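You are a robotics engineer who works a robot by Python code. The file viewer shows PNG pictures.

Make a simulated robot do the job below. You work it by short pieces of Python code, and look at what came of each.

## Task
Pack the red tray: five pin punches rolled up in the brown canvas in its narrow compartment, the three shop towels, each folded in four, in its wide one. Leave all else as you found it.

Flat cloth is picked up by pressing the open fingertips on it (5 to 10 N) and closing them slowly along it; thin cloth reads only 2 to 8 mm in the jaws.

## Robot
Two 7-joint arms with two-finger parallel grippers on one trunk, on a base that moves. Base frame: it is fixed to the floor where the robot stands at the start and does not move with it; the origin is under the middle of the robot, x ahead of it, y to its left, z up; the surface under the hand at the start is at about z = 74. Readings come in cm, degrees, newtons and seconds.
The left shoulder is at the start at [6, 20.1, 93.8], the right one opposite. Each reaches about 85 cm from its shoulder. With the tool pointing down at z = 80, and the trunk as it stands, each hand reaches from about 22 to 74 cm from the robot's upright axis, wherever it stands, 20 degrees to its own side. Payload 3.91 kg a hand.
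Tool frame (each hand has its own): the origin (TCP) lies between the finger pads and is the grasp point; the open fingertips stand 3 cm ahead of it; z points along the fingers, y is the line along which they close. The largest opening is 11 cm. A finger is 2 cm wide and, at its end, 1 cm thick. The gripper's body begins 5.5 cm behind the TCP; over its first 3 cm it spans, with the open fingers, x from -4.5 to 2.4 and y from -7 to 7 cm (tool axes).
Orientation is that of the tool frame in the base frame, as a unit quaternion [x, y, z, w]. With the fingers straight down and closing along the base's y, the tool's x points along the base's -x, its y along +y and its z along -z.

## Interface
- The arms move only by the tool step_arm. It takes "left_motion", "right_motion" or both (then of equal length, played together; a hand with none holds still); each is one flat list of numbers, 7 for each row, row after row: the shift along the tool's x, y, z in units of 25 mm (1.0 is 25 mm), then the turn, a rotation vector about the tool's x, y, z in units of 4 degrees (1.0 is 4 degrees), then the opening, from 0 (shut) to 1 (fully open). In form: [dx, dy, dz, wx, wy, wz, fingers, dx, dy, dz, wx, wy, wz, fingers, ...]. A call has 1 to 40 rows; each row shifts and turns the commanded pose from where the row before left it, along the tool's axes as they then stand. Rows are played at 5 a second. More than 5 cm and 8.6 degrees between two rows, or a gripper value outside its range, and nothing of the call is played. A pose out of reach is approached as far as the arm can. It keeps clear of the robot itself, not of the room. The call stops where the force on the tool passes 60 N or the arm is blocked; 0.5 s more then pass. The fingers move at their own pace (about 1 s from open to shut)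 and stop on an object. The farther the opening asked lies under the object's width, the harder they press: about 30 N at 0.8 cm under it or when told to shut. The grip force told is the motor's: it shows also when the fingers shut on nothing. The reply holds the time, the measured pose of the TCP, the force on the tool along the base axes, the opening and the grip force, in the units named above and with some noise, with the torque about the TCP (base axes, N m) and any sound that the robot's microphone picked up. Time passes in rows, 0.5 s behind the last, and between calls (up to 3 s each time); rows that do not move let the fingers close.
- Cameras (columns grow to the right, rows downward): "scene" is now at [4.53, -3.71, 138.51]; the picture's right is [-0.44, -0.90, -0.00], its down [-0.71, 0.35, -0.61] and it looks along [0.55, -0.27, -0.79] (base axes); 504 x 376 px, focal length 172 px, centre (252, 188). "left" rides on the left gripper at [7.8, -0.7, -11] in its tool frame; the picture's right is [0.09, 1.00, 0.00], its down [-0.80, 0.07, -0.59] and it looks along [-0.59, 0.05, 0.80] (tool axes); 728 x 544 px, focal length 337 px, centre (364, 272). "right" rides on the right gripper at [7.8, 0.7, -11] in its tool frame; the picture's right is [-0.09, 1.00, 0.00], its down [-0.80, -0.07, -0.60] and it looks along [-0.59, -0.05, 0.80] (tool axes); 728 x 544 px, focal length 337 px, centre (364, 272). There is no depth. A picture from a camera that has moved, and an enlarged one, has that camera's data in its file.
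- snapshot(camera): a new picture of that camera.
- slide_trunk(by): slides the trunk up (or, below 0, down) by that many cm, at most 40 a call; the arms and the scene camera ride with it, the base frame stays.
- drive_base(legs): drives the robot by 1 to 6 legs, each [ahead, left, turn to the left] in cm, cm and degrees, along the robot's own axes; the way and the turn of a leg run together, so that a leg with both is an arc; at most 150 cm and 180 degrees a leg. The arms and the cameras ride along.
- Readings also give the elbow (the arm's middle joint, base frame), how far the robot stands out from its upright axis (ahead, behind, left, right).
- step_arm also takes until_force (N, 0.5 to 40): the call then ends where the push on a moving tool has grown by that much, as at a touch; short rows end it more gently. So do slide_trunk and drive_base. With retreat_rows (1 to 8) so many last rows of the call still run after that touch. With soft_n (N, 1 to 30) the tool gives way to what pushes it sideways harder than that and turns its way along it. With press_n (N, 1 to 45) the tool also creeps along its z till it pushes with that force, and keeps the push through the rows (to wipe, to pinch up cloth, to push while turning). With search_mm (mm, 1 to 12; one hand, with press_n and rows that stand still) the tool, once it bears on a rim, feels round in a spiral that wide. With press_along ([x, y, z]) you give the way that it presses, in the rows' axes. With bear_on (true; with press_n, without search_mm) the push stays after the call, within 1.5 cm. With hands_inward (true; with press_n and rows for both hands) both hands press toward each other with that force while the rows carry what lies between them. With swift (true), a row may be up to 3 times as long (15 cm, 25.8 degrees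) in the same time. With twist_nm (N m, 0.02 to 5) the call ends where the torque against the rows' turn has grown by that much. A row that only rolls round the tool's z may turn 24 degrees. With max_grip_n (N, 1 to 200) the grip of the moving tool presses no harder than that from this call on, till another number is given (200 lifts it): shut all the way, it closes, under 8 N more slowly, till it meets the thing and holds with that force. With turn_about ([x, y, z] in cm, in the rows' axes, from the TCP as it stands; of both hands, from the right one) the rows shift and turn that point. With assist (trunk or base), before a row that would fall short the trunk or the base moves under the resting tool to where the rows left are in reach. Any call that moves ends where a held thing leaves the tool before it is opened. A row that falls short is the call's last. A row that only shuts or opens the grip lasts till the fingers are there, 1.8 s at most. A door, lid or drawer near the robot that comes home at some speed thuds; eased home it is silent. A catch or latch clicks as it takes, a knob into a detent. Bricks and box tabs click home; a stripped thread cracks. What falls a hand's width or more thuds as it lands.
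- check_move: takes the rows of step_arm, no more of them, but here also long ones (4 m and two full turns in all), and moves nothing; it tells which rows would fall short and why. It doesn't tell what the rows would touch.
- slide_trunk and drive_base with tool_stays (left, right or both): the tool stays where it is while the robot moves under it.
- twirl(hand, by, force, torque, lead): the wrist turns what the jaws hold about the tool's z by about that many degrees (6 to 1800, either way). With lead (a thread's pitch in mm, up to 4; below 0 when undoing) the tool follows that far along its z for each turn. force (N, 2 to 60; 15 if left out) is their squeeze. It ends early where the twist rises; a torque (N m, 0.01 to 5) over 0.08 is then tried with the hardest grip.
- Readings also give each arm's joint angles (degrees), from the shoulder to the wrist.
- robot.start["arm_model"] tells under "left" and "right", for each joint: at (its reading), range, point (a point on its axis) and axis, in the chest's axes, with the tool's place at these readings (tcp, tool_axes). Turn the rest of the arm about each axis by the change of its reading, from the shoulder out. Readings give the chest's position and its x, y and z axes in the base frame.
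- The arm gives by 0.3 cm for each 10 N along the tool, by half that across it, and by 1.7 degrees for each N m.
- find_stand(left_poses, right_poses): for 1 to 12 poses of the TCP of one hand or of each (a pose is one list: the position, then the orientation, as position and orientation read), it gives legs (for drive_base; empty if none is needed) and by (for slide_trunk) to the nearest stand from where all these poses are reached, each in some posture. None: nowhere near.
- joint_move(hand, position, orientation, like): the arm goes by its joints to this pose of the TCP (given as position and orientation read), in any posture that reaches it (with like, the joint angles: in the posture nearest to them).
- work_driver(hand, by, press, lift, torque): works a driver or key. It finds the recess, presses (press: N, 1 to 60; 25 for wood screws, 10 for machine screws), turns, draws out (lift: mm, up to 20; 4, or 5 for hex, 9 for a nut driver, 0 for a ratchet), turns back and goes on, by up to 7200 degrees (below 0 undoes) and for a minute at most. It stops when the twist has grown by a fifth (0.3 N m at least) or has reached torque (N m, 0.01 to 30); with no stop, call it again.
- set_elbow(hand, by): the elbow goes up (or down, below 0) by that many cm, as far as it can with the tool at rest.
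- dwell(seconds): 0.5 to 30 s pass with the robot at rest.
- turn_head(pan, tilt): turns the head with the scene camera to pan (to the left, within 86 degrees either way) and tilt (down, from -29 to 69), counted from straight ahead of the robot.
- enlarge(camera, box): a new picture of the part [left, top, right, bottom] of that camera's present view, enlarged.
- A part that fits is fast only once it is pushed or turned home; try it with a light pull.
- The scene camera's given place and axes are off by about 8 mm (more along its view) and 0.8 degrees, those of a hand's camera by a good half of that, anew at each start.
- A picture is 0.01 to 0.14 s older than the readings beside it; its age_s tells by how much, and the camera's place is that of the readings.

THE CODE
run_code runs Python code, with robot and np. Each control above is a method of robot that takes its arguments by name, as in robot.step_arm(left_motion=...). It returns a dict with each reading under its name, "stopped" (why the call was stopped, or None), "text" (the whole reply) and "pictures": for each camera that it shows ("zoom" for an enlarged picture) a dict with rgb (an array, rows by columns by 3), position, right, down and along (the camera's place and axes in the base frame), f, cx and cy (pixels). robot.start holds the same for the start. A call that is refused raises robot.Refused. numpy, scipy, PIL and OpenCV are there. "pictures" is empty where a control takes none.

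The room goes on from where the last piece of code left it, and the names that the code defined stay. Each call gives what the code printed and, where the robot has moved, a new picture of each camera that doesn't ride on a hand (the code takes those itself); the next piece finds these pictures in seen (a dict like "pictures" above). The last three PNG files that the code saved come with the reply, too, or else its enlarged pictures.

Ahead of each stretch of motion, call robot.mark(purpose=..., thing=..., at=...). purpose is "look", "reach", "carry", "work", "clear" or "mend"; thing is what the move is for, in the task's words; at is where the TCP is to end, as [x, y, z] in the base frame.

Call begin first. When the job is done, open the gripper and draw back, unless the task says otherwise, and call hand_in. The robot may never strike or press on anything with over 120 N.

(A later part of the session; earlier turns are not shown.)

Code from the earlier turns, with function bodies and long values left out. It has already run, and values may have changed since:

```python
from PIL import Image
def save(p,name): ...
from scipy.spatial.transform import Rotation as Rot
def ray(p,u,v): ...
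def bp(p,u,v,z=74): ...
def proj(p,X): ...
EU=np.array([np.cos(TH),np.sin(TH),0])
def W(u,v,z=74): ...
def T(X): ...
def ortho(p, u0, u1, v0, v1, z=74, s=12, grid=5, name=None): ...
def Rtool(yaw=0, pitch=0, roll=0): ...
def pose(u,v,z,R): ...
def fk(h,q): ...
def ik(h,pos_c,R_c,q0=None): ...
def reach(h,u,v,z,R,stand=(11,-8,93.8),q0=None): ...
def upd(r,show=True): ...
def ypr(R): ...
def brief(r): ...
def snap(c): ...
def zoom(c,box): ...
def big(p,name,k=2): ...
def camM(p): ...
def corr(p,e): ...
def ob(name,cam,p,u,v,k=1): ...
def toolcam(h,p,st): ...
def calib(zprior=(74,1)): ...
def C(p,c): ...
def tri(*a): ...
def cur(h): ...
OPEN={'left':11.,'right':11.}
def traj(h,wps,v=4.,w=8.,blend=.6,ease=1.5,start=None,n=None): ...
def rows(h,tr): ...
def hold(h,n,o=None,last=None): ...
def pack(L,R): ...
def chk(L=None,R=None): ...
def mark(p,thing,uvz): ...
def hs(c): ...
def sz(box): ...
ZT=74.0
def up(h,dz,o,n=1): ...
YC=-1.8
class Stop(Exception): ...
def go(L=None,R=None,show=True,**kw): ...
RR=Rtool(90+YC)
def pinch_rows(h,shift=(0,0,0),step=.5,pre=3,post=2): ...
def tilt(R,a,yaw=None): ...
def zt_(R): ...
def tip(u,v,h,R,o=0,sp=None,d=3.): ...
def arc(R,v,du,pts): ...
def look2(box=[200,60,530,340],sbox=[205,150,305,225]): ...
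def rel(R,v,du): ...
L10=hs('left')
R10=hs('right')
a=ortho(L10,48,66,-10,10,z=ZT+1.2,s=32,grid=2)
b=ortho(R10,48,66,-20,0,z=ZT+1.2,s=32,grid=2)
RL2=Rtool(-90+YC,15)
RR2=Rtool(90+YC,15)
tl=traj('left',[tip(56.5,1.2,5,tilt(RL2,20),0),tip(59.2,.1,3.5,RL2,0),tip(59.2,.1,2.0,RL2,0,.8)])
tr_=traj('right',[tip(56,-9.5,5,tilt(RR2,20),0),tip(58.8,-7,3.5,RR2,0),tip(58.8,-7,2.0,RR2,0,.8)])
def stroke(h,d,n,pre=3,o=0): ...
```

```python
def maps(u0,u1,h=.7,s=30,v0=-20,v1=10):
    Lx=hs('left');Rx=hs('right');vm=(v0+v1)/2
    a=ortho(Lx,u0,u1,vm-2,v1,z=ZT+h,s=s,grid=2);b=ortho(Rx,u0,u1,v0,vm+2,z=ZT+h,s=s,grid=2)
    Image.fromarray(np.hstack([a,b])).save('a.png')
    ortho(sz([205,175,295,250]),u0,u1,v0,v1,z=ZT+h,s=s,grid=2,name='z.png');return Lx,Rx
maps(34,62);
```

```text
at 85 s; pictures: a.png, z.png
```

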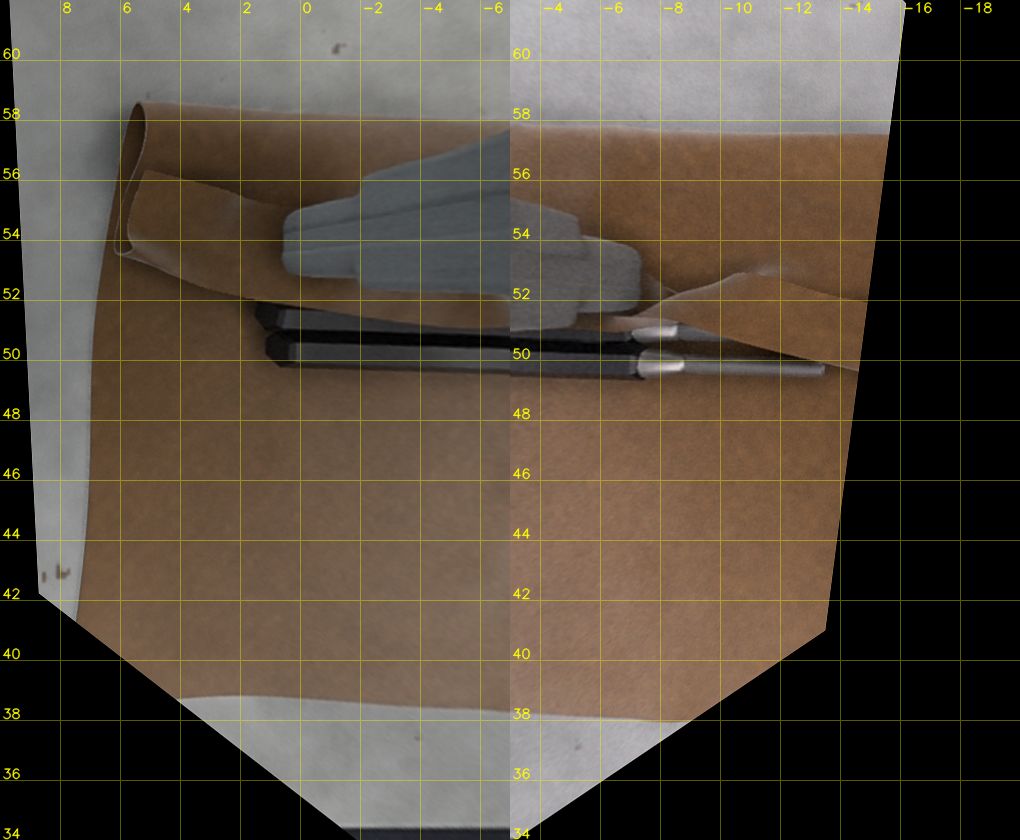

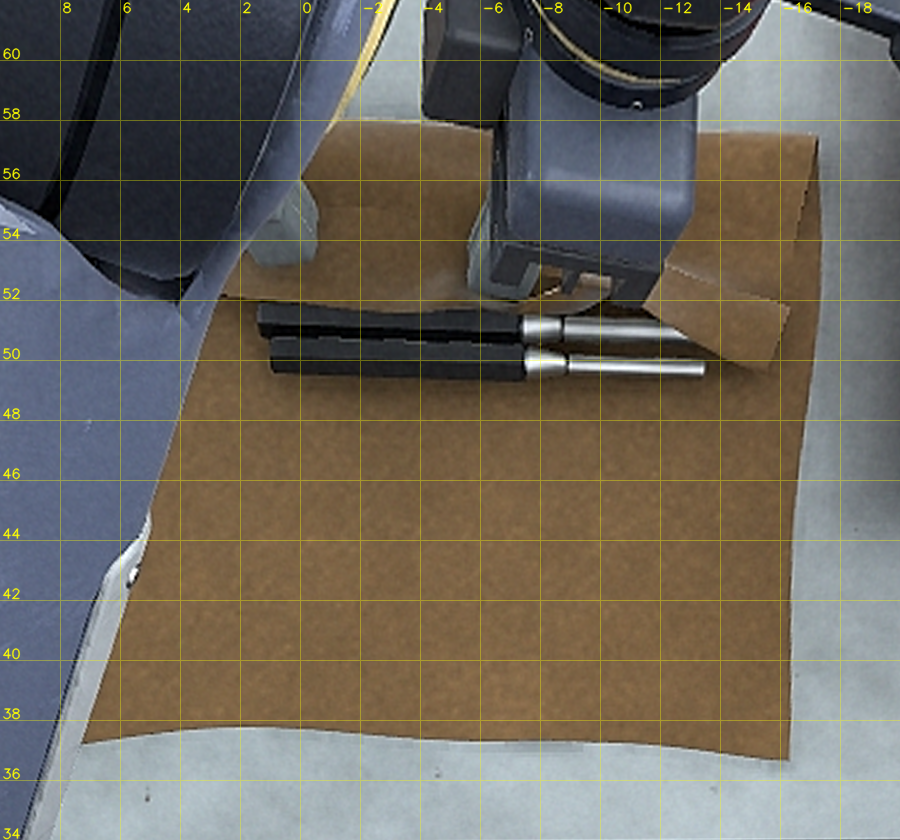

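```python
BL=Rtool(-90+YC,22);BR=Rtool(90+YC,22)
tl=traj('left',[tip(53.5,.3,3,RL2,0,1.5),tip(45.5,.5,2.5,BL,0),tip(45.5,.5,.6,BL,0,.8)])
tr_=traj('right',[tip(52.8,-6.7,3,RR2,0,1.5),tip(53.5,-5.3,3,BR,9.4),tip(53.5,-5.3,.55,BR,9.4,.8)])
chk(tl,tr_)
# offline look at the later poses
def seq(h,R,v,us):
    return [tip(u,v,hh,tilt(R,a),3) for u,hh,a in us]
cl=[tl[-1]]+seq('left',BL,-.4,[(54,5,-15),(54,1,-15),(54,1,-15),(54,1,-15),(54,1.3,20),(54,2,55),(52,5,55),(54,5,-35),(54,2,-35),(54,2,55)])
cr=[tr_[-1]]+seq('right',BR,-5.3,[(56,.6,0),(56,1.3,25),(56,2,55),(52,5,55),(54,5,20),(54,1,-15),(54,1,-15),(54,2,55),(52,5,55),(54,2,-35)])
chk([c[:3] for c in cl],[c[:3] for c in cr])
```

```text
11 rows: every row is in reach
11 rows: every row is in reach
at 85 s; pictures: scene
```

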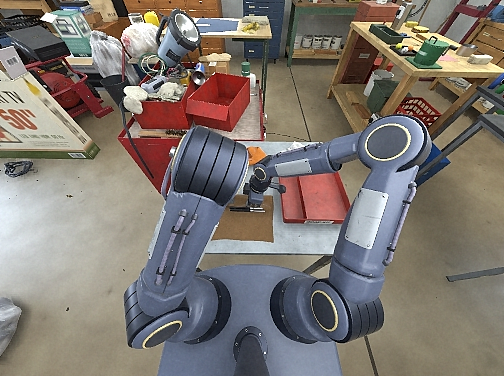

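```python
mark('reach','pin punches in the canvas',tr_[-1][0])
go(tl,tr_)
look2([160,20,580,340],[205,165,305,245])
```

```text
t=87.4 stop=None
 left: uvz=[45.55  1.61 77.35] z=[-0.02 -0.37 -0.93] y=[ 1.   -0.03 -0.01] F=[0.4 0.7 0.2] w=0.0 g=23.6 q=[-54, 45, -58, 127, -119, -46, 42]
 right: uvz=[53.4  -6.43 77.35] z=[ 0.01  0.37 -0.93] y=[-1.    0.03  0.  ] F=[ 0.4  0.4 -0.3] w=9.44 g=0.0 q=[-4, 45, 22, 107, -28, 32, -44] 
  ["left joints allow a turn about the tool's z of: [250.0, -140.0]", "right joints allow a turn about the tool's z of: [290.0, -160.0]"] chest z 93.74
at 87 s; pictures: scene, b.png, z.png
```

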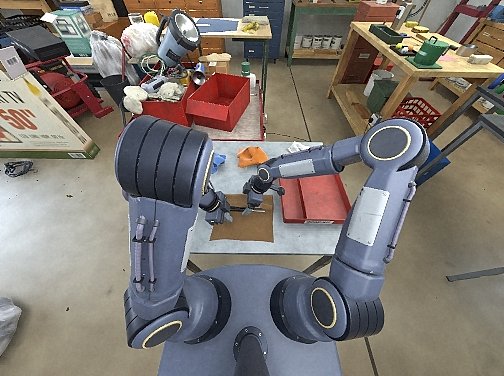

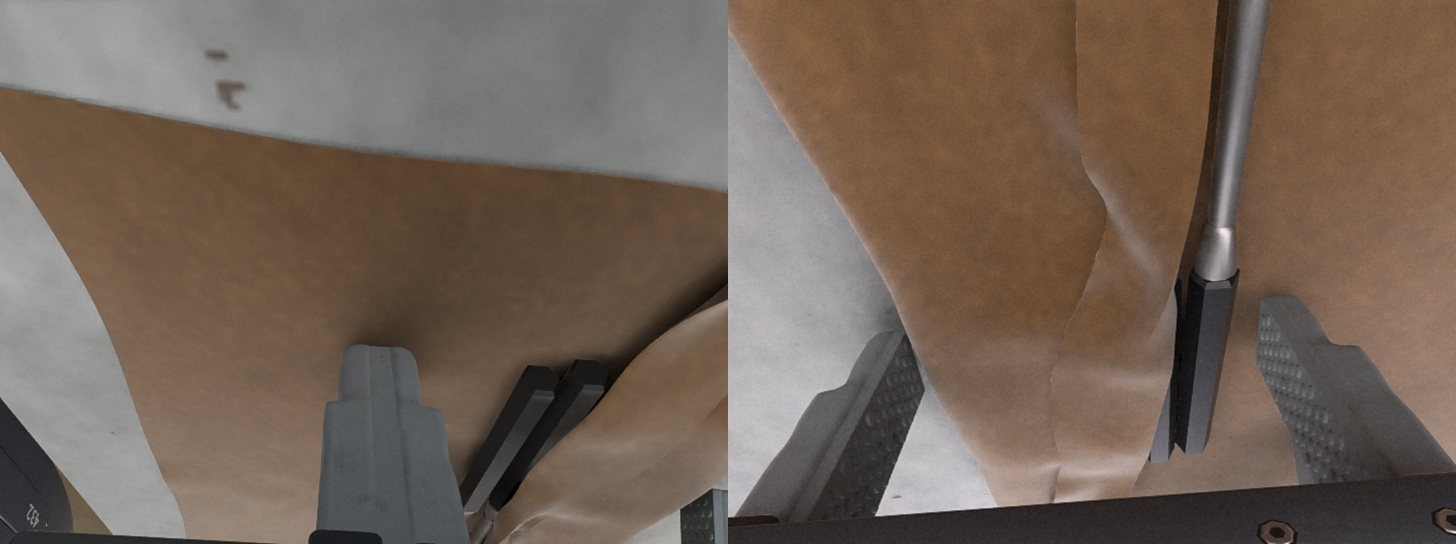

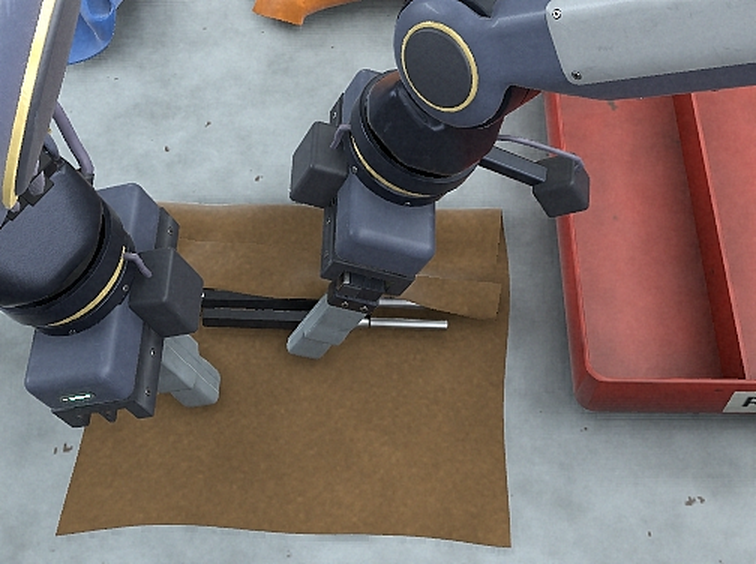

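```python
mark('work','pin punches in the canvas',(56.3,-6.5,77.35))
go(hold('left',3),None,press_n=4,bear_on=True,show=False)
def close_to(h,w,keep=0,step=.6,post=1):
    p,R=cur(h);w0=OPEN[h];n=int(np.ceil(abs(w0-w)/step));ax=T(Rot.from_euler('z',YC,degrees=True).apply(EU))
    out=[(p+ax*keep*(w0-w)/2*i/n,R,w0+(w-w0)*i/n) for i in range(1,n+1)];return out+[out[-1]]*post
go(None,close_to('right',3.6,1),max_grip_n=15)
look2([160,20,580,340],[205,165,305,245])
```

```text
t=90.6 stop=None
 left: uvz=[45.55  1.58 77.25] z=[-0.02 -0.37 -0.93] y=[ 1.   -0.03 -0.01] F=[0.5 0.6 3.4] w=0.0 g=23.5 q=[-54, 45, -58, 127, -119, -46, 42]
 right: uvz=[56.3  -6.53 77.43] z=[ 0.01  0.38 -0.93] y=[-1.    0.03  0.  ] F=[-1.7  0.7  1.6] w=5.44 g=13.3 q=[-2, 48, 23, 101, -27, 36, -48] 
  ["right joints allow a turn about the tool's z of: [290.0, -150.0]"] chest z 93.73
at 91 s; pictures: scene, b.png, z.png
```

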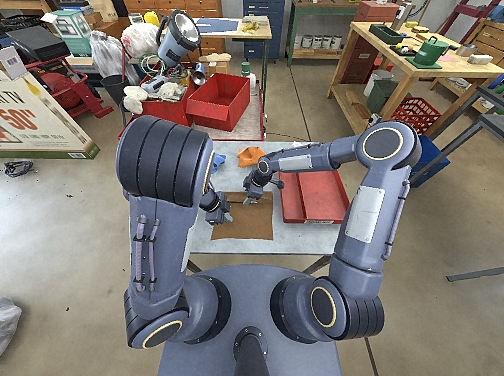

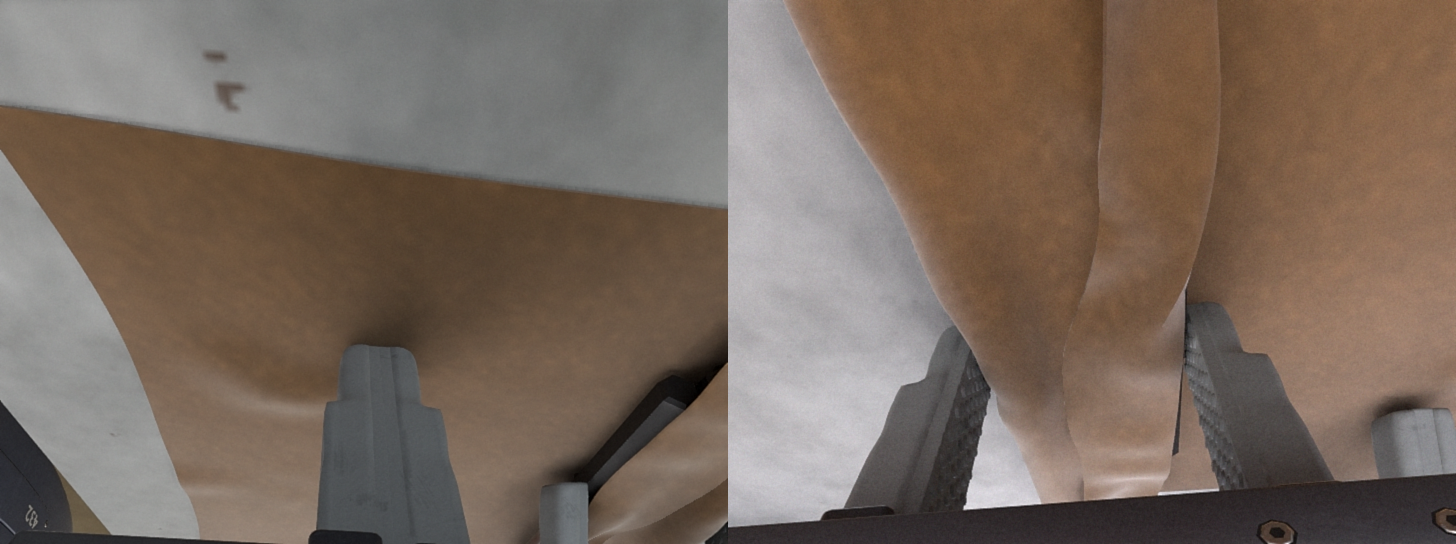

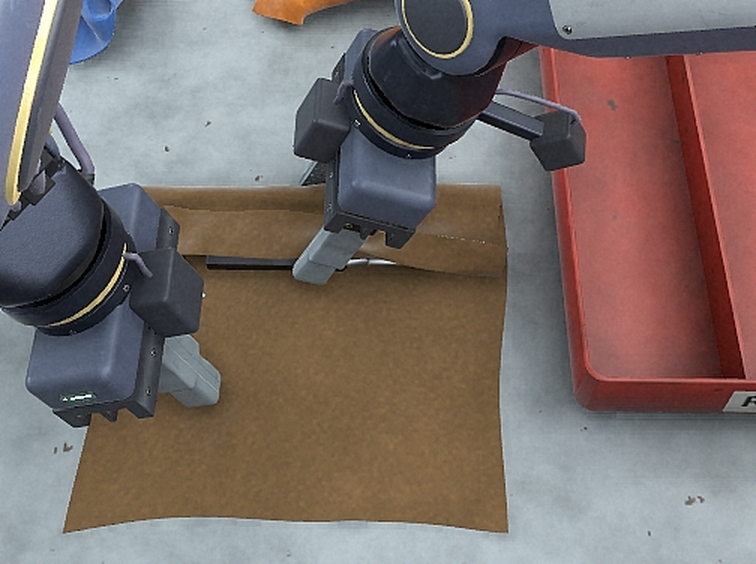

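```python
p,R=cur('right')
tr_=[(p,R,3.0)]*2+[(p+[0,0,1.3*i/5],R,3.0) for i in range(1,6)];tr_+=[tr_[-1]]*3
go(None,tr_,max_grip_n=2.5)
look2([160,20,580,340],[215,175,285,228])
```

```text
t=94.4 stop=None
 left: uvz=[45.54  1.59 77.26] z=[-0.01 -0.37 -0.93] y=[ 1.   -0.03 -0.01] F=[1.1 0.6 2.9] w=0.0 g=23.3 q=[-54, 45, -58, 127, -119, -46, 42]
 right: uvz=[56.34 -6.52 78.67] z=[ 0.02  0.38 -0.93] y=[-1.    0.04 -0.  ] F=[-0.2  0.8  0. ] w=3.56 g=0.1 q=[-2, 46, 24, 101, -26, 37, -47] 
  ["right joints allow a turn about the tool's z of: [280.0, -150.0]"] chest z 93.73
at 94 s; pictures: scene, b.png, z.png
```

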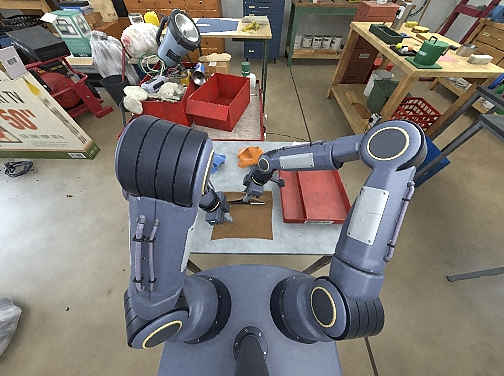

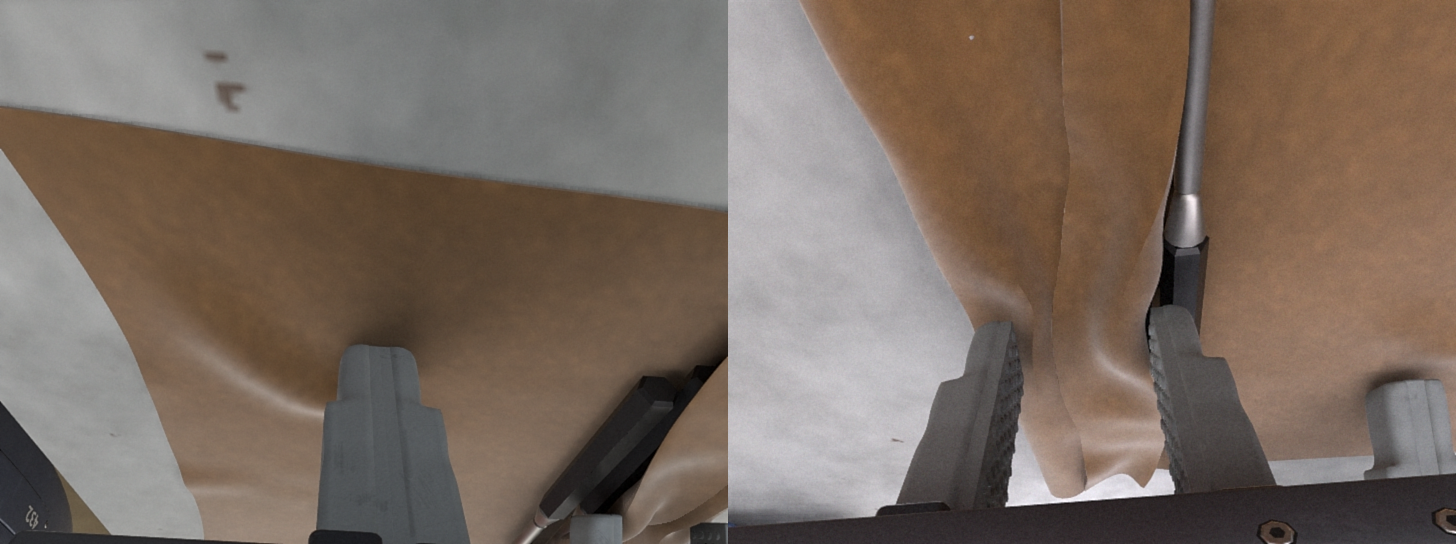

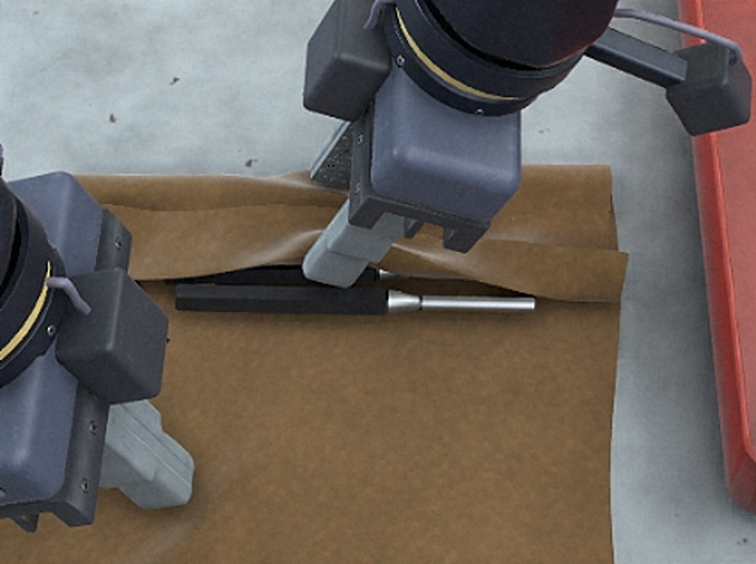

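```python
tl=traj('left',[tip(45.8,.4,2.5,BL,0,1.5),tip(53,0,3.8,RL2,2.4),tip(56.6,-.1,3,RL2,2.4,1.5)])
tr_=traj('right',[tip(56.4,-5.3,3.4,BR,3.6,1),tip(56.6,-6.9,3.2,RR2,2.4,1.5)])
mark('reach','brown canvas',tl[-1][0])
go(tl,tr_,max_grip_n=20)
look2([160,20,580,340],[215,175,285,228]);maps(46,62);big(sz([215,175,285,228]),'z.png',1.5)
```

```text
t=96.5 stop=None
 left: uvz=[56.62  0.57 79.83] z=[-0.01 -0.26 -0.97] y=[ 1.   -0.04  0.  ] F=[0.6 0.2 0.6] w=2.36 g=0.1 q=[-53, 55, -61, 102, -128, -58, 59]
 right: uvz=[56.63 -7.72 80.15] z=[ 0.01  0.26 -0.97] y=[-1.    0.03 -0.  ] F=[ 0.2  0.4 -0.2] w=2.4 g=0.0 q=[-7, 44, 21, 98, -28, 44, -44] 
  ["left joints allow a turn about the tool's z of: [250.0, -120.0]", "right joints allow a turn about the tool's z of: [260.0, -150.0]"] chest z 93.74
at 96 s; pictures: scene, b.png, a.png, z.png
```

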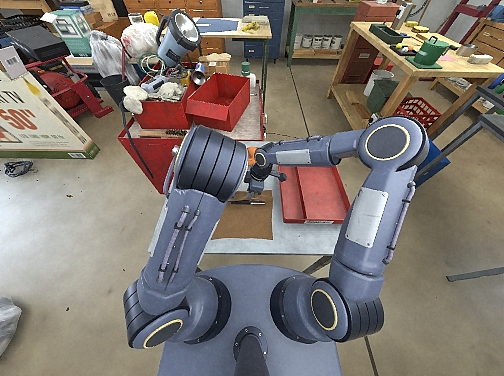

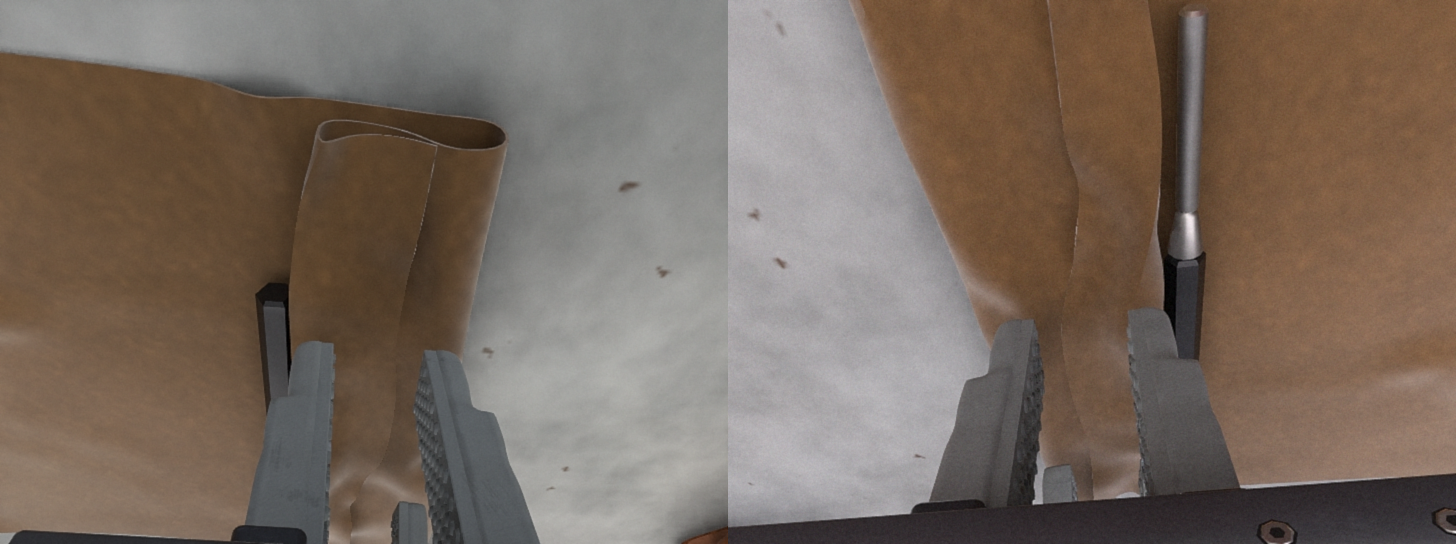

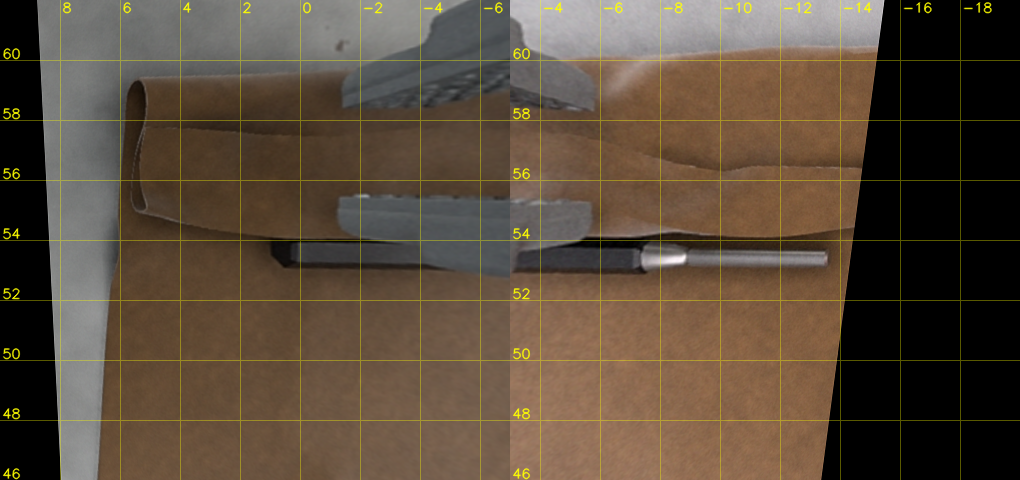

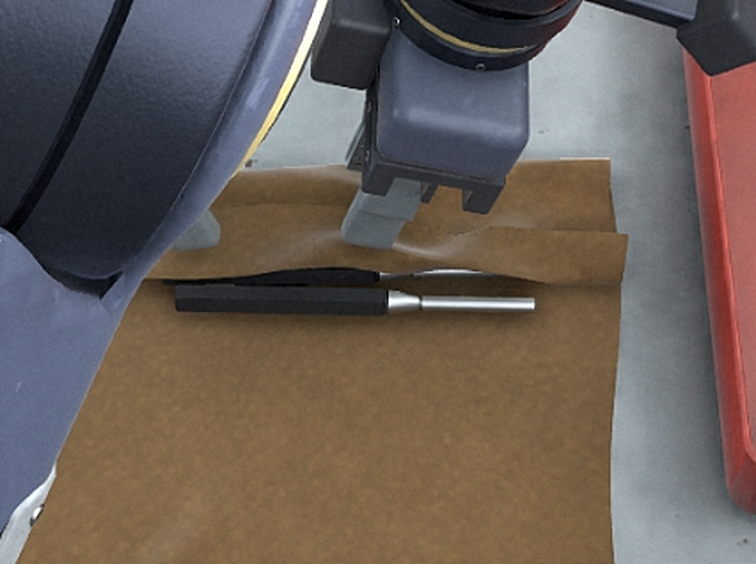

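```python
go(traj('left',[tip(57.6,-.1,2.7,RL2,.5,1),tip(57.6,-.1,1.65,RL2,.5,.5)]),traj('right',[tip(57.2,-6.9,2.8,RR2,.5,1),tip(57.2,-6.9,1.65,RR2,.5,.5)]),show=False)
mark('work','brown canvas',(54.6,.7,78.3))
go(hold('left',3)+close_to('left',6.5,1,.5),hold('right',3)+close_to('right',6.5,1,.5),press_n=4)
look2([160,20,580,340],[215,175,285,228]);maps(46,62);big(sz([215,175,285,228]),'z.png',1.5)
```

```text
t=101.6 stop=None
 left: uvz=[54.71  0.61 77.88] z=[-0.01 -0.26 -0.97] y=[ 1.   -0.03 -0.  ] F=[1.4 0.2 1.4] w=6.48 g=0.1 q=[-53, 56, -60, 107, -126, -53, 57]
 right: uvz=[54.1  -7.44 78.29] z=[ 0.01  0.25 -0.97] y=[-1.    0.03 -0.01] F=[0.3 0.6 3. ] w=6.56 g=0.0 q=[-9, 44, 19, 104, -30, 39, -40] 
  ["left joints allow a turn about the tool's z of: [250.0, -130.0]", "right joints allow a turn about the tool's z of: [260.0, -160.0]"] chest z 93.74
at 102 s; pictures: scene, b.png, a.png, z.png
```

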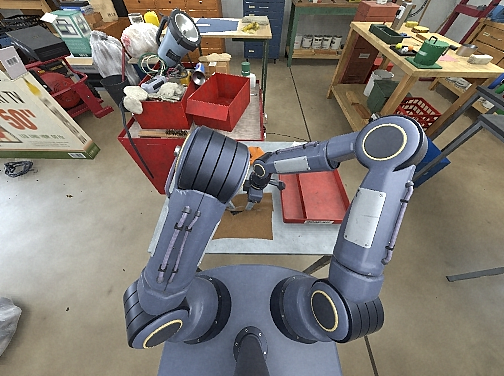

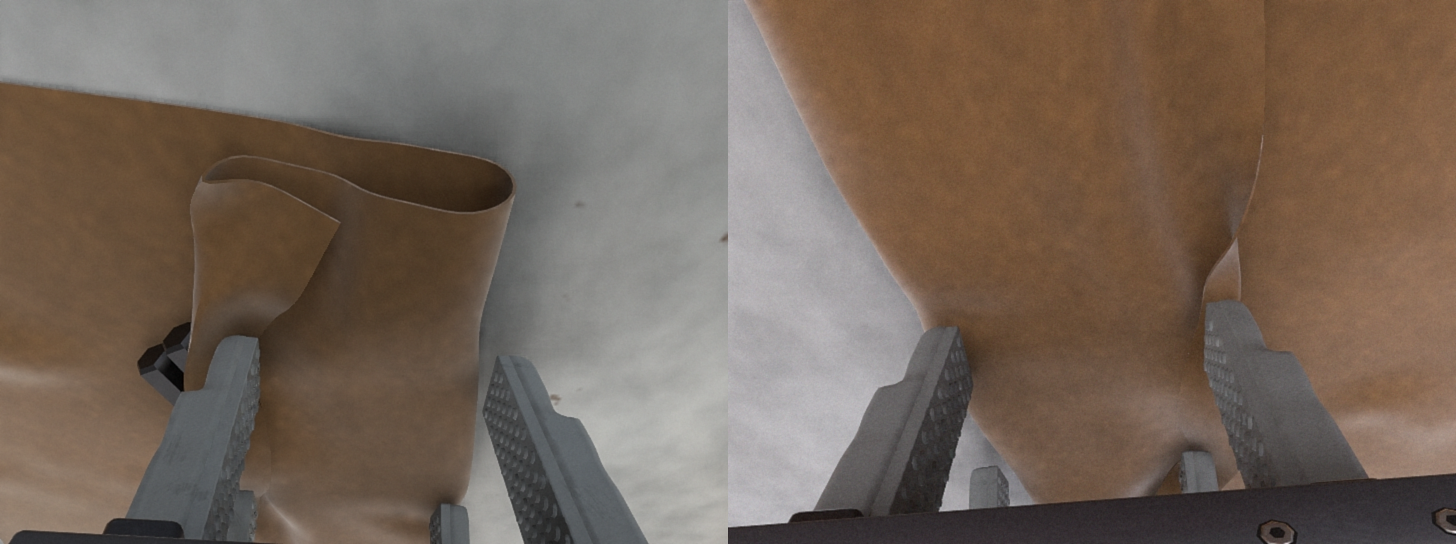

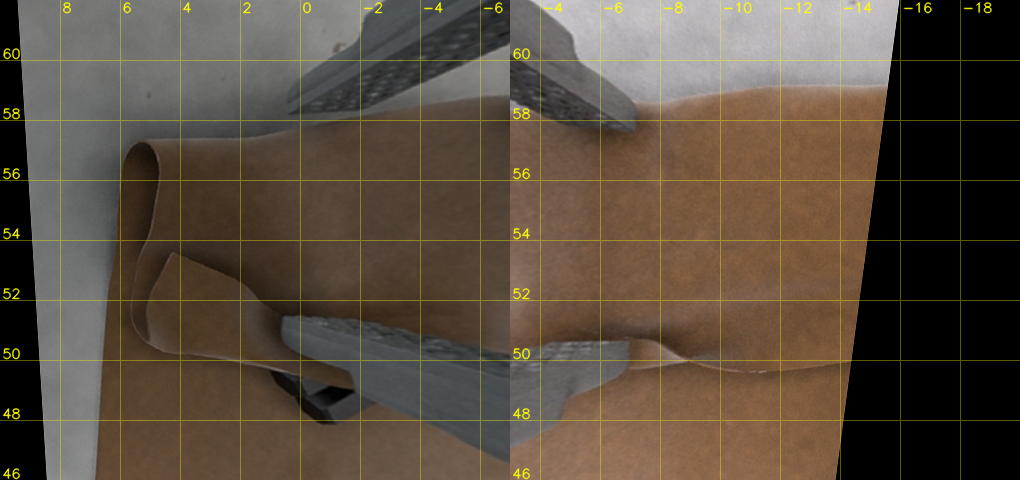

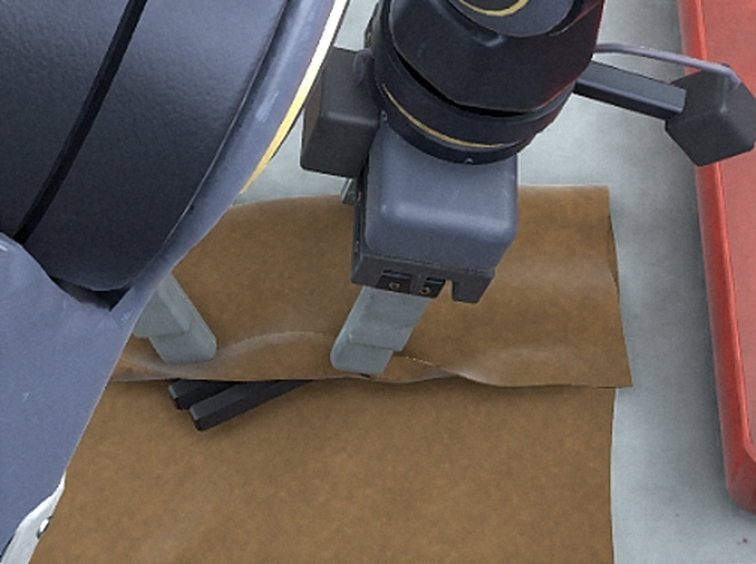

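```python
def fing(u,v,h,R,o,side,sp=None):
    # place the inner tip corner of the near (side=-1) or far (side=+1) finger
    y=T(R.apply([0,1,0]));y=y*np.sign(y[0])
    p=np.array([u,v,ZT+h])-side*y*o/2-3*zt_(R)
    return (p,R,o) if sp is None else (p,R,o,sp)
RP=tilt(BL,35)
p,R=cur('left')
tl=traj('left',[(p+[0,0,1.8],None,6,1.5),fing(47.0,-1.2,3,RP,3,-1),fing(47.0,-1.2,1.05,RP,3,-1,.8)])
p,R=cur('right');tr_=traj('right',[(p+[0,0,.35],None,None,.3)])
mark('mend','pin punches',tl[-1][0]);chk(tl,tr_)
go(tl,tr_)
look2([160,20,580,340],[215,175,285,228])
```

```text
10 rows: every row is in reach
t=104.2 stop=None
 left: uvz=[ 4.655e+01 -4.000e-02  7.811e+01] z=[ 0.53 -0.39 -0.75] y=[ 0.81 -0.02  0.58] F=[0.6 0.7 2.5] w=2.96 g=0.1 q=[-61, 46, -56, 146, -44, -43, -33]
 right: uvz=[54.13 -7.43 78.53] z=[ 0.01  0.25 -0.97] y=[-1.    0.03 -0.  ] F=[0.4 0.4 0. ] w=6.56 g=0.2 q=[-9, 44, 19, 104, -30, 40, -41] 
  ["left joints allow a turn about the tool's z of: [160.0, -360.0]", "right joints allow a turn about the tool's z of: [270.0, -160.0]"] chest z 93.73
at 104 s; pictures: scene, b.png, z.png
```

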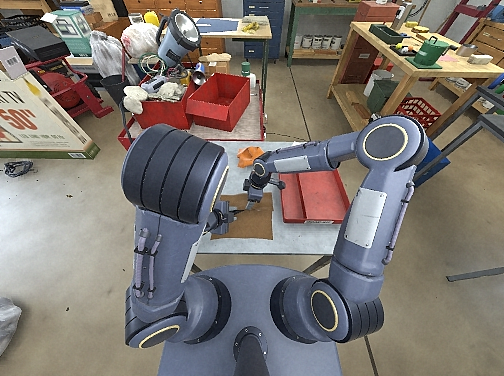

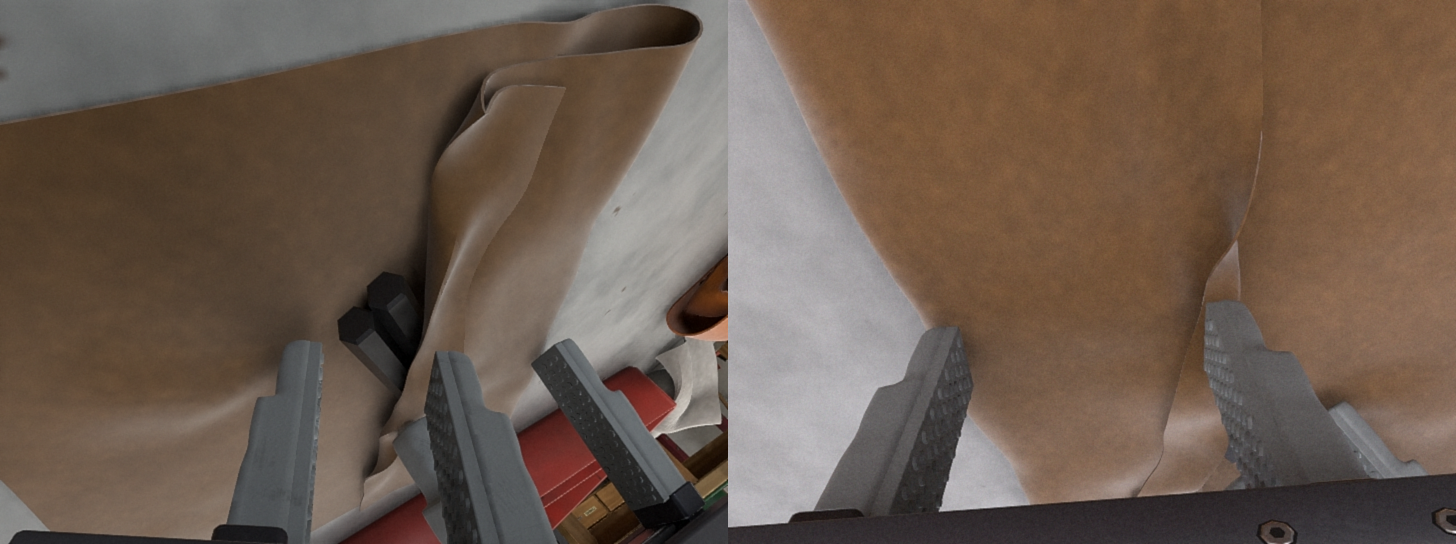

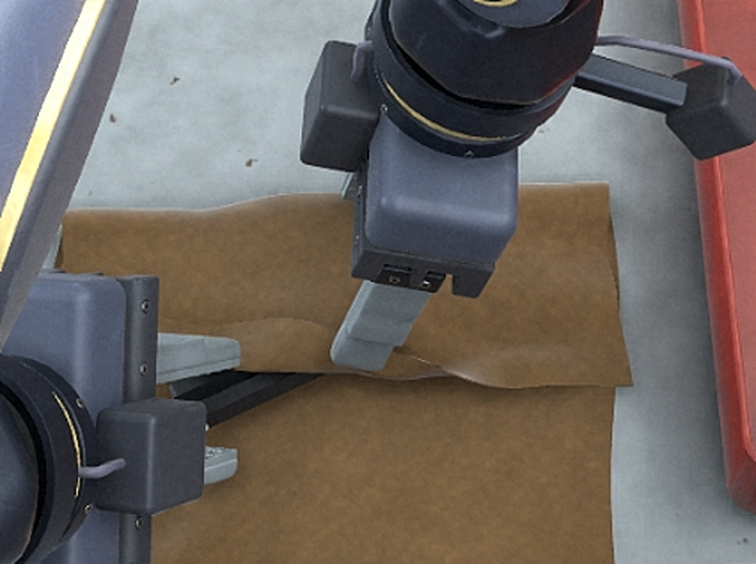

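```python
tl=traj('left',[fing(51.8,-1.0,1.1,RP,3,-1,.5)],ease=1)
mark('mend','pin punches',tl[-1][0])
go(tl,None,until_force=7)
look2([160,20,580,340],[215,175,285,228]);maps(44,62);big(sz([215,175,285,228]),'z.png',1.5)
```

```text
t=106.8 stop=None
 left: uvz=[5.155e+01 7.000e-02 7.821e+01] z=[ 0.52 -0.39 -0.76] y=[ 0.82 -0.03  0.57] F=[-0.1 -0.1  0.6] w=3.0 g=0.3 q=[-54, 45, -52, 136, -53, -37, -27]
 right: uvz=[54.14 -7.42 78.51] z=[ 0.01  0.25 -0.97] y=[-1.    0.03 -0.  ] F=[0.2 0.4 0.1] w=6.56 g=0.0 q=[-9, 44, 19, 104, -30, 40, -41] 
  ["left joints allow a turn about the tool's z of: [190.0, -360.0]"] chest z 93.73
at 107 s; pictures: scene, b.png, a.png, z.png
```

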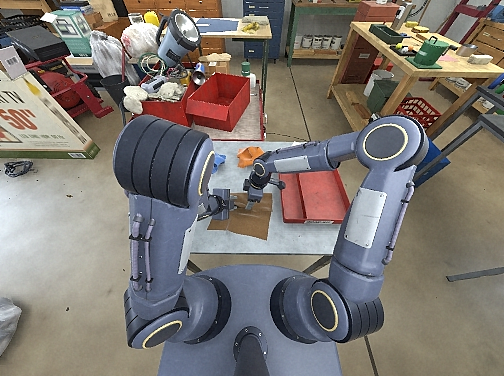

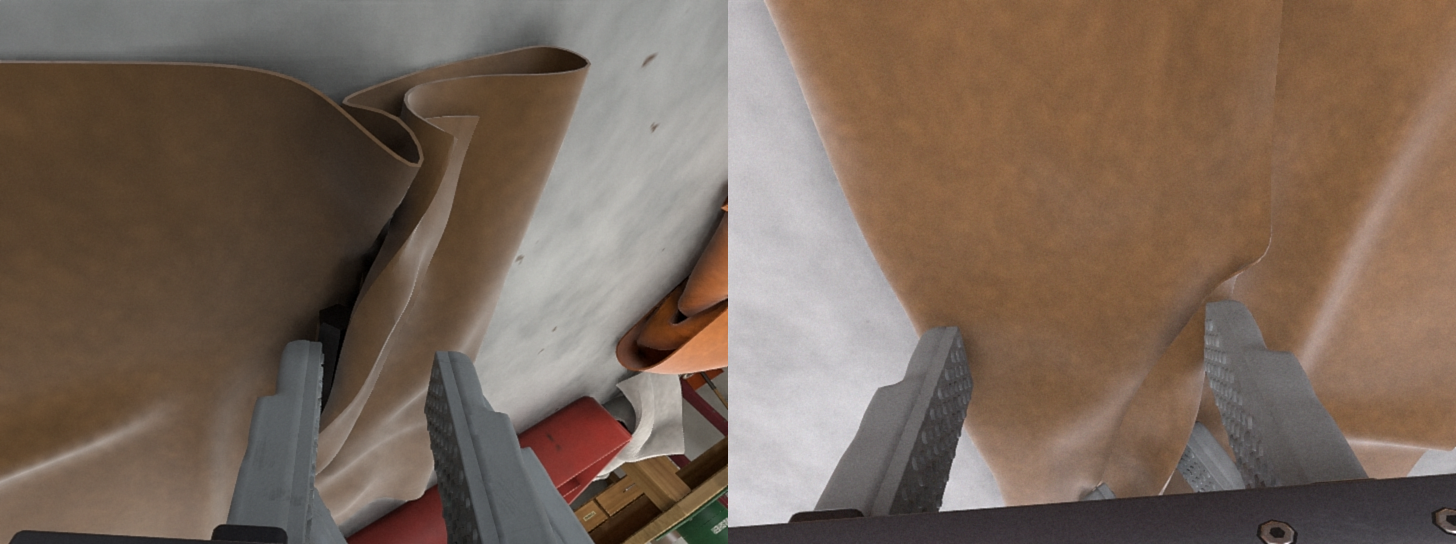

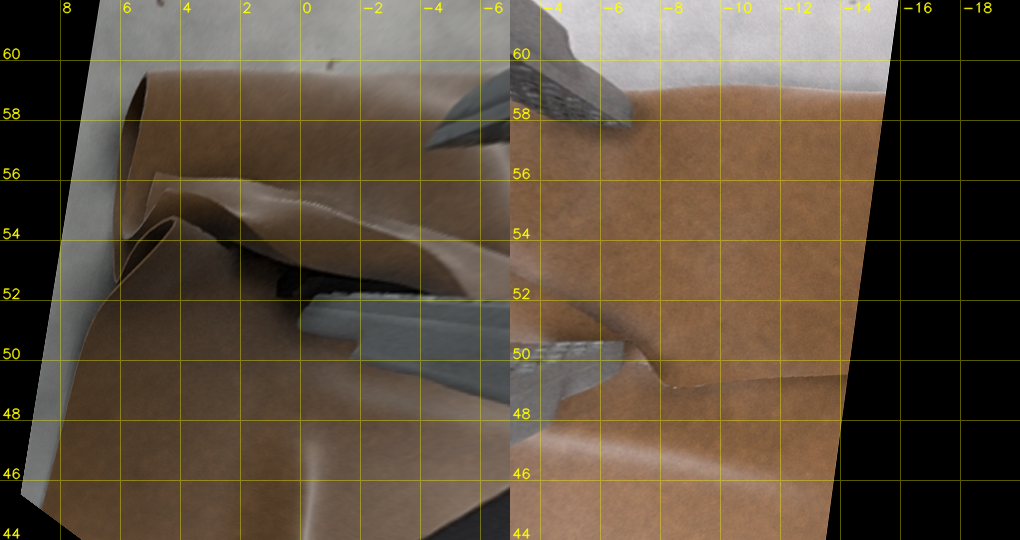

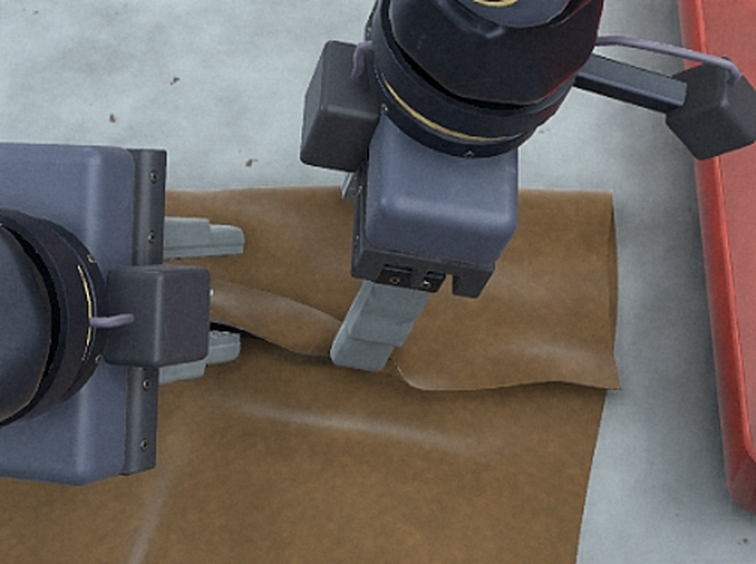

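```python
p,R=cur('left')
tl=traj('left',[(p+[-.6,0,1.2],None,3,1),(np.array([46,5,88]),tilt(Rtool(-90+YC,8),12),2.4)])
p,R=cur('right')
tr_=traj('right',[(p+[0,0,2],None,6,1.5),(np.array([42,-14,86]),RR,2.4)])
mark('reach','brown canvas',(41,2,77.1));chk(tl,tr_)
go(tl,tr_)
q,e=reach('left',42,4,86,Rtool(-95),stand=(10.8,-8,93.75),q0=[-5,20,10,130,-35,40,-50]);print(q.round(),e)
look2([160,20,580,340],[200,175,300,250])
```

```text
7 rows: every row is in reach
t=109.2 stop=None
 left: uvz=[45.96  5.   88.02] z=[ 0.2  -0.14 -0.97] y=[ 0.98 -0.03  0.21] F=[0.4 0.4 0.2] w=2.4 g=0.0 q=[-90, 37, -89, 127, -144, -45, 65]
 right: uvz=[ 42.06 -14.12  86.  ] z=[-0.    0.01 -1.  ] y=[-1.    0.03  0.  ] F=[-0.1  0.3 -0.1] w=2.44 g=0.1 q=[-16, 20, 21, 122, -28, 54, -31] 
  ["left joints allow a turn about the tool's z of: [250.0, -140.0]", "right joints allow a turn about the tool's z of: [260.0, -180.0]"] chest z 93.73
[-11.  14.  16. 126. -27.  53. -49.] 0.00027007122894365644
at 109 s; pictures: scene, b.png, z.png
```

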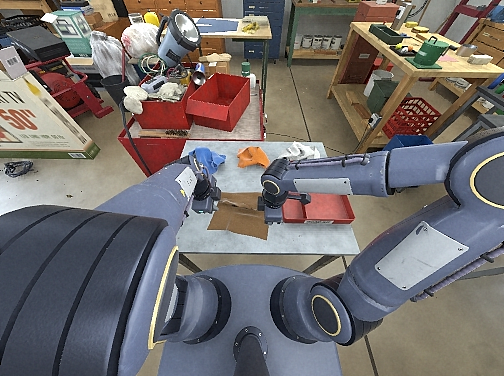

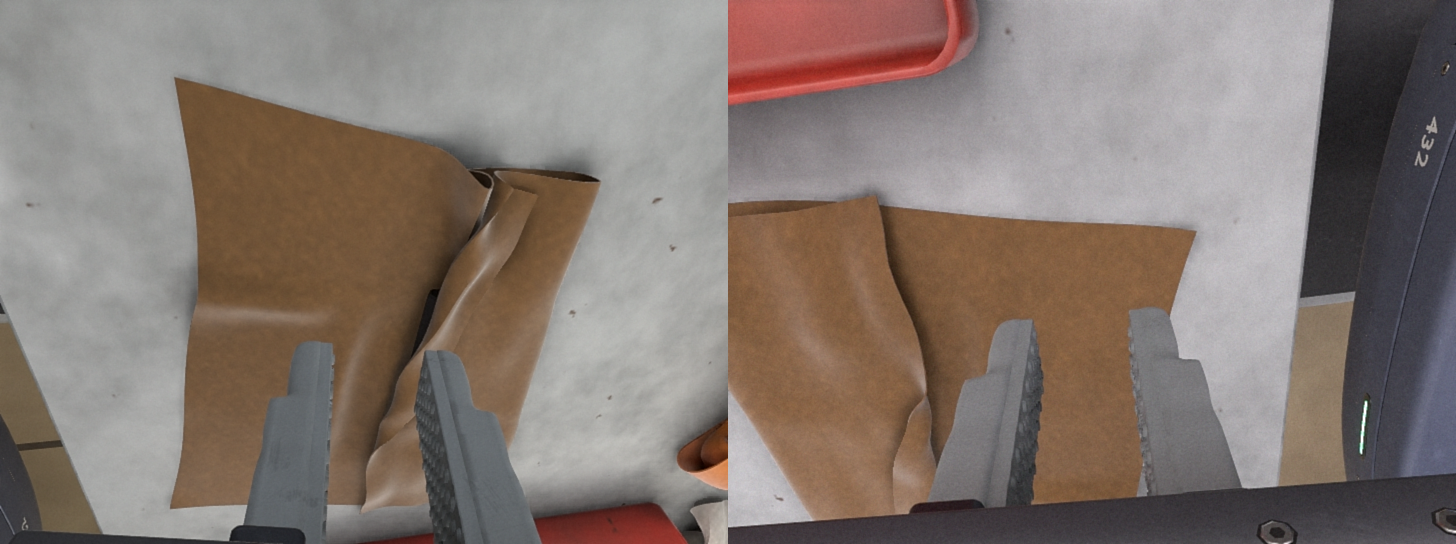

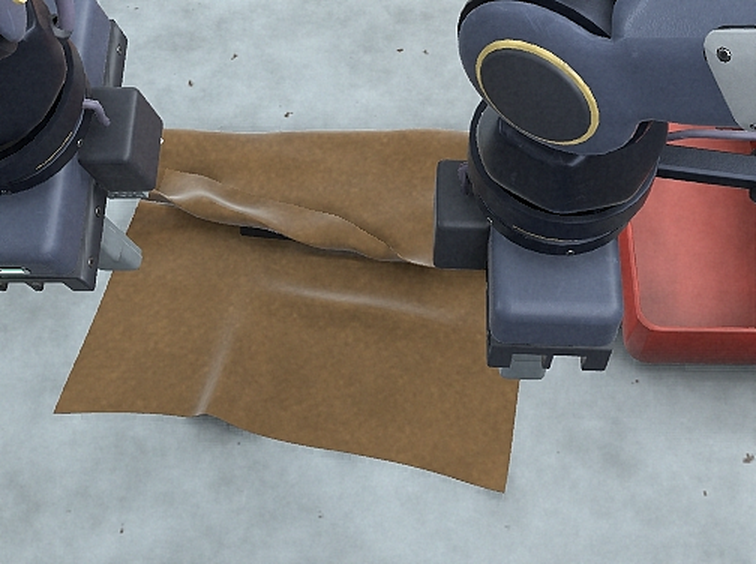

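```python
L11=hs('left');R11=hs('right');Z11=sz([200,175,300,250])
a=ortho(L11,34,62,-20,14,z=ZT+.1,s=22,grid=2);b=ortho(R11,34,62,-20,6,z=ZT+.1,s=22,grid=2)
Image.fromarray(np.hstack([a,b])).save('a.png');ortho(Z11,34,62,-20,14,z=ZT+.1,s=24,grid=2,name='z.png');
```

```text
at 109 s; pictures: a.png, z.png
```

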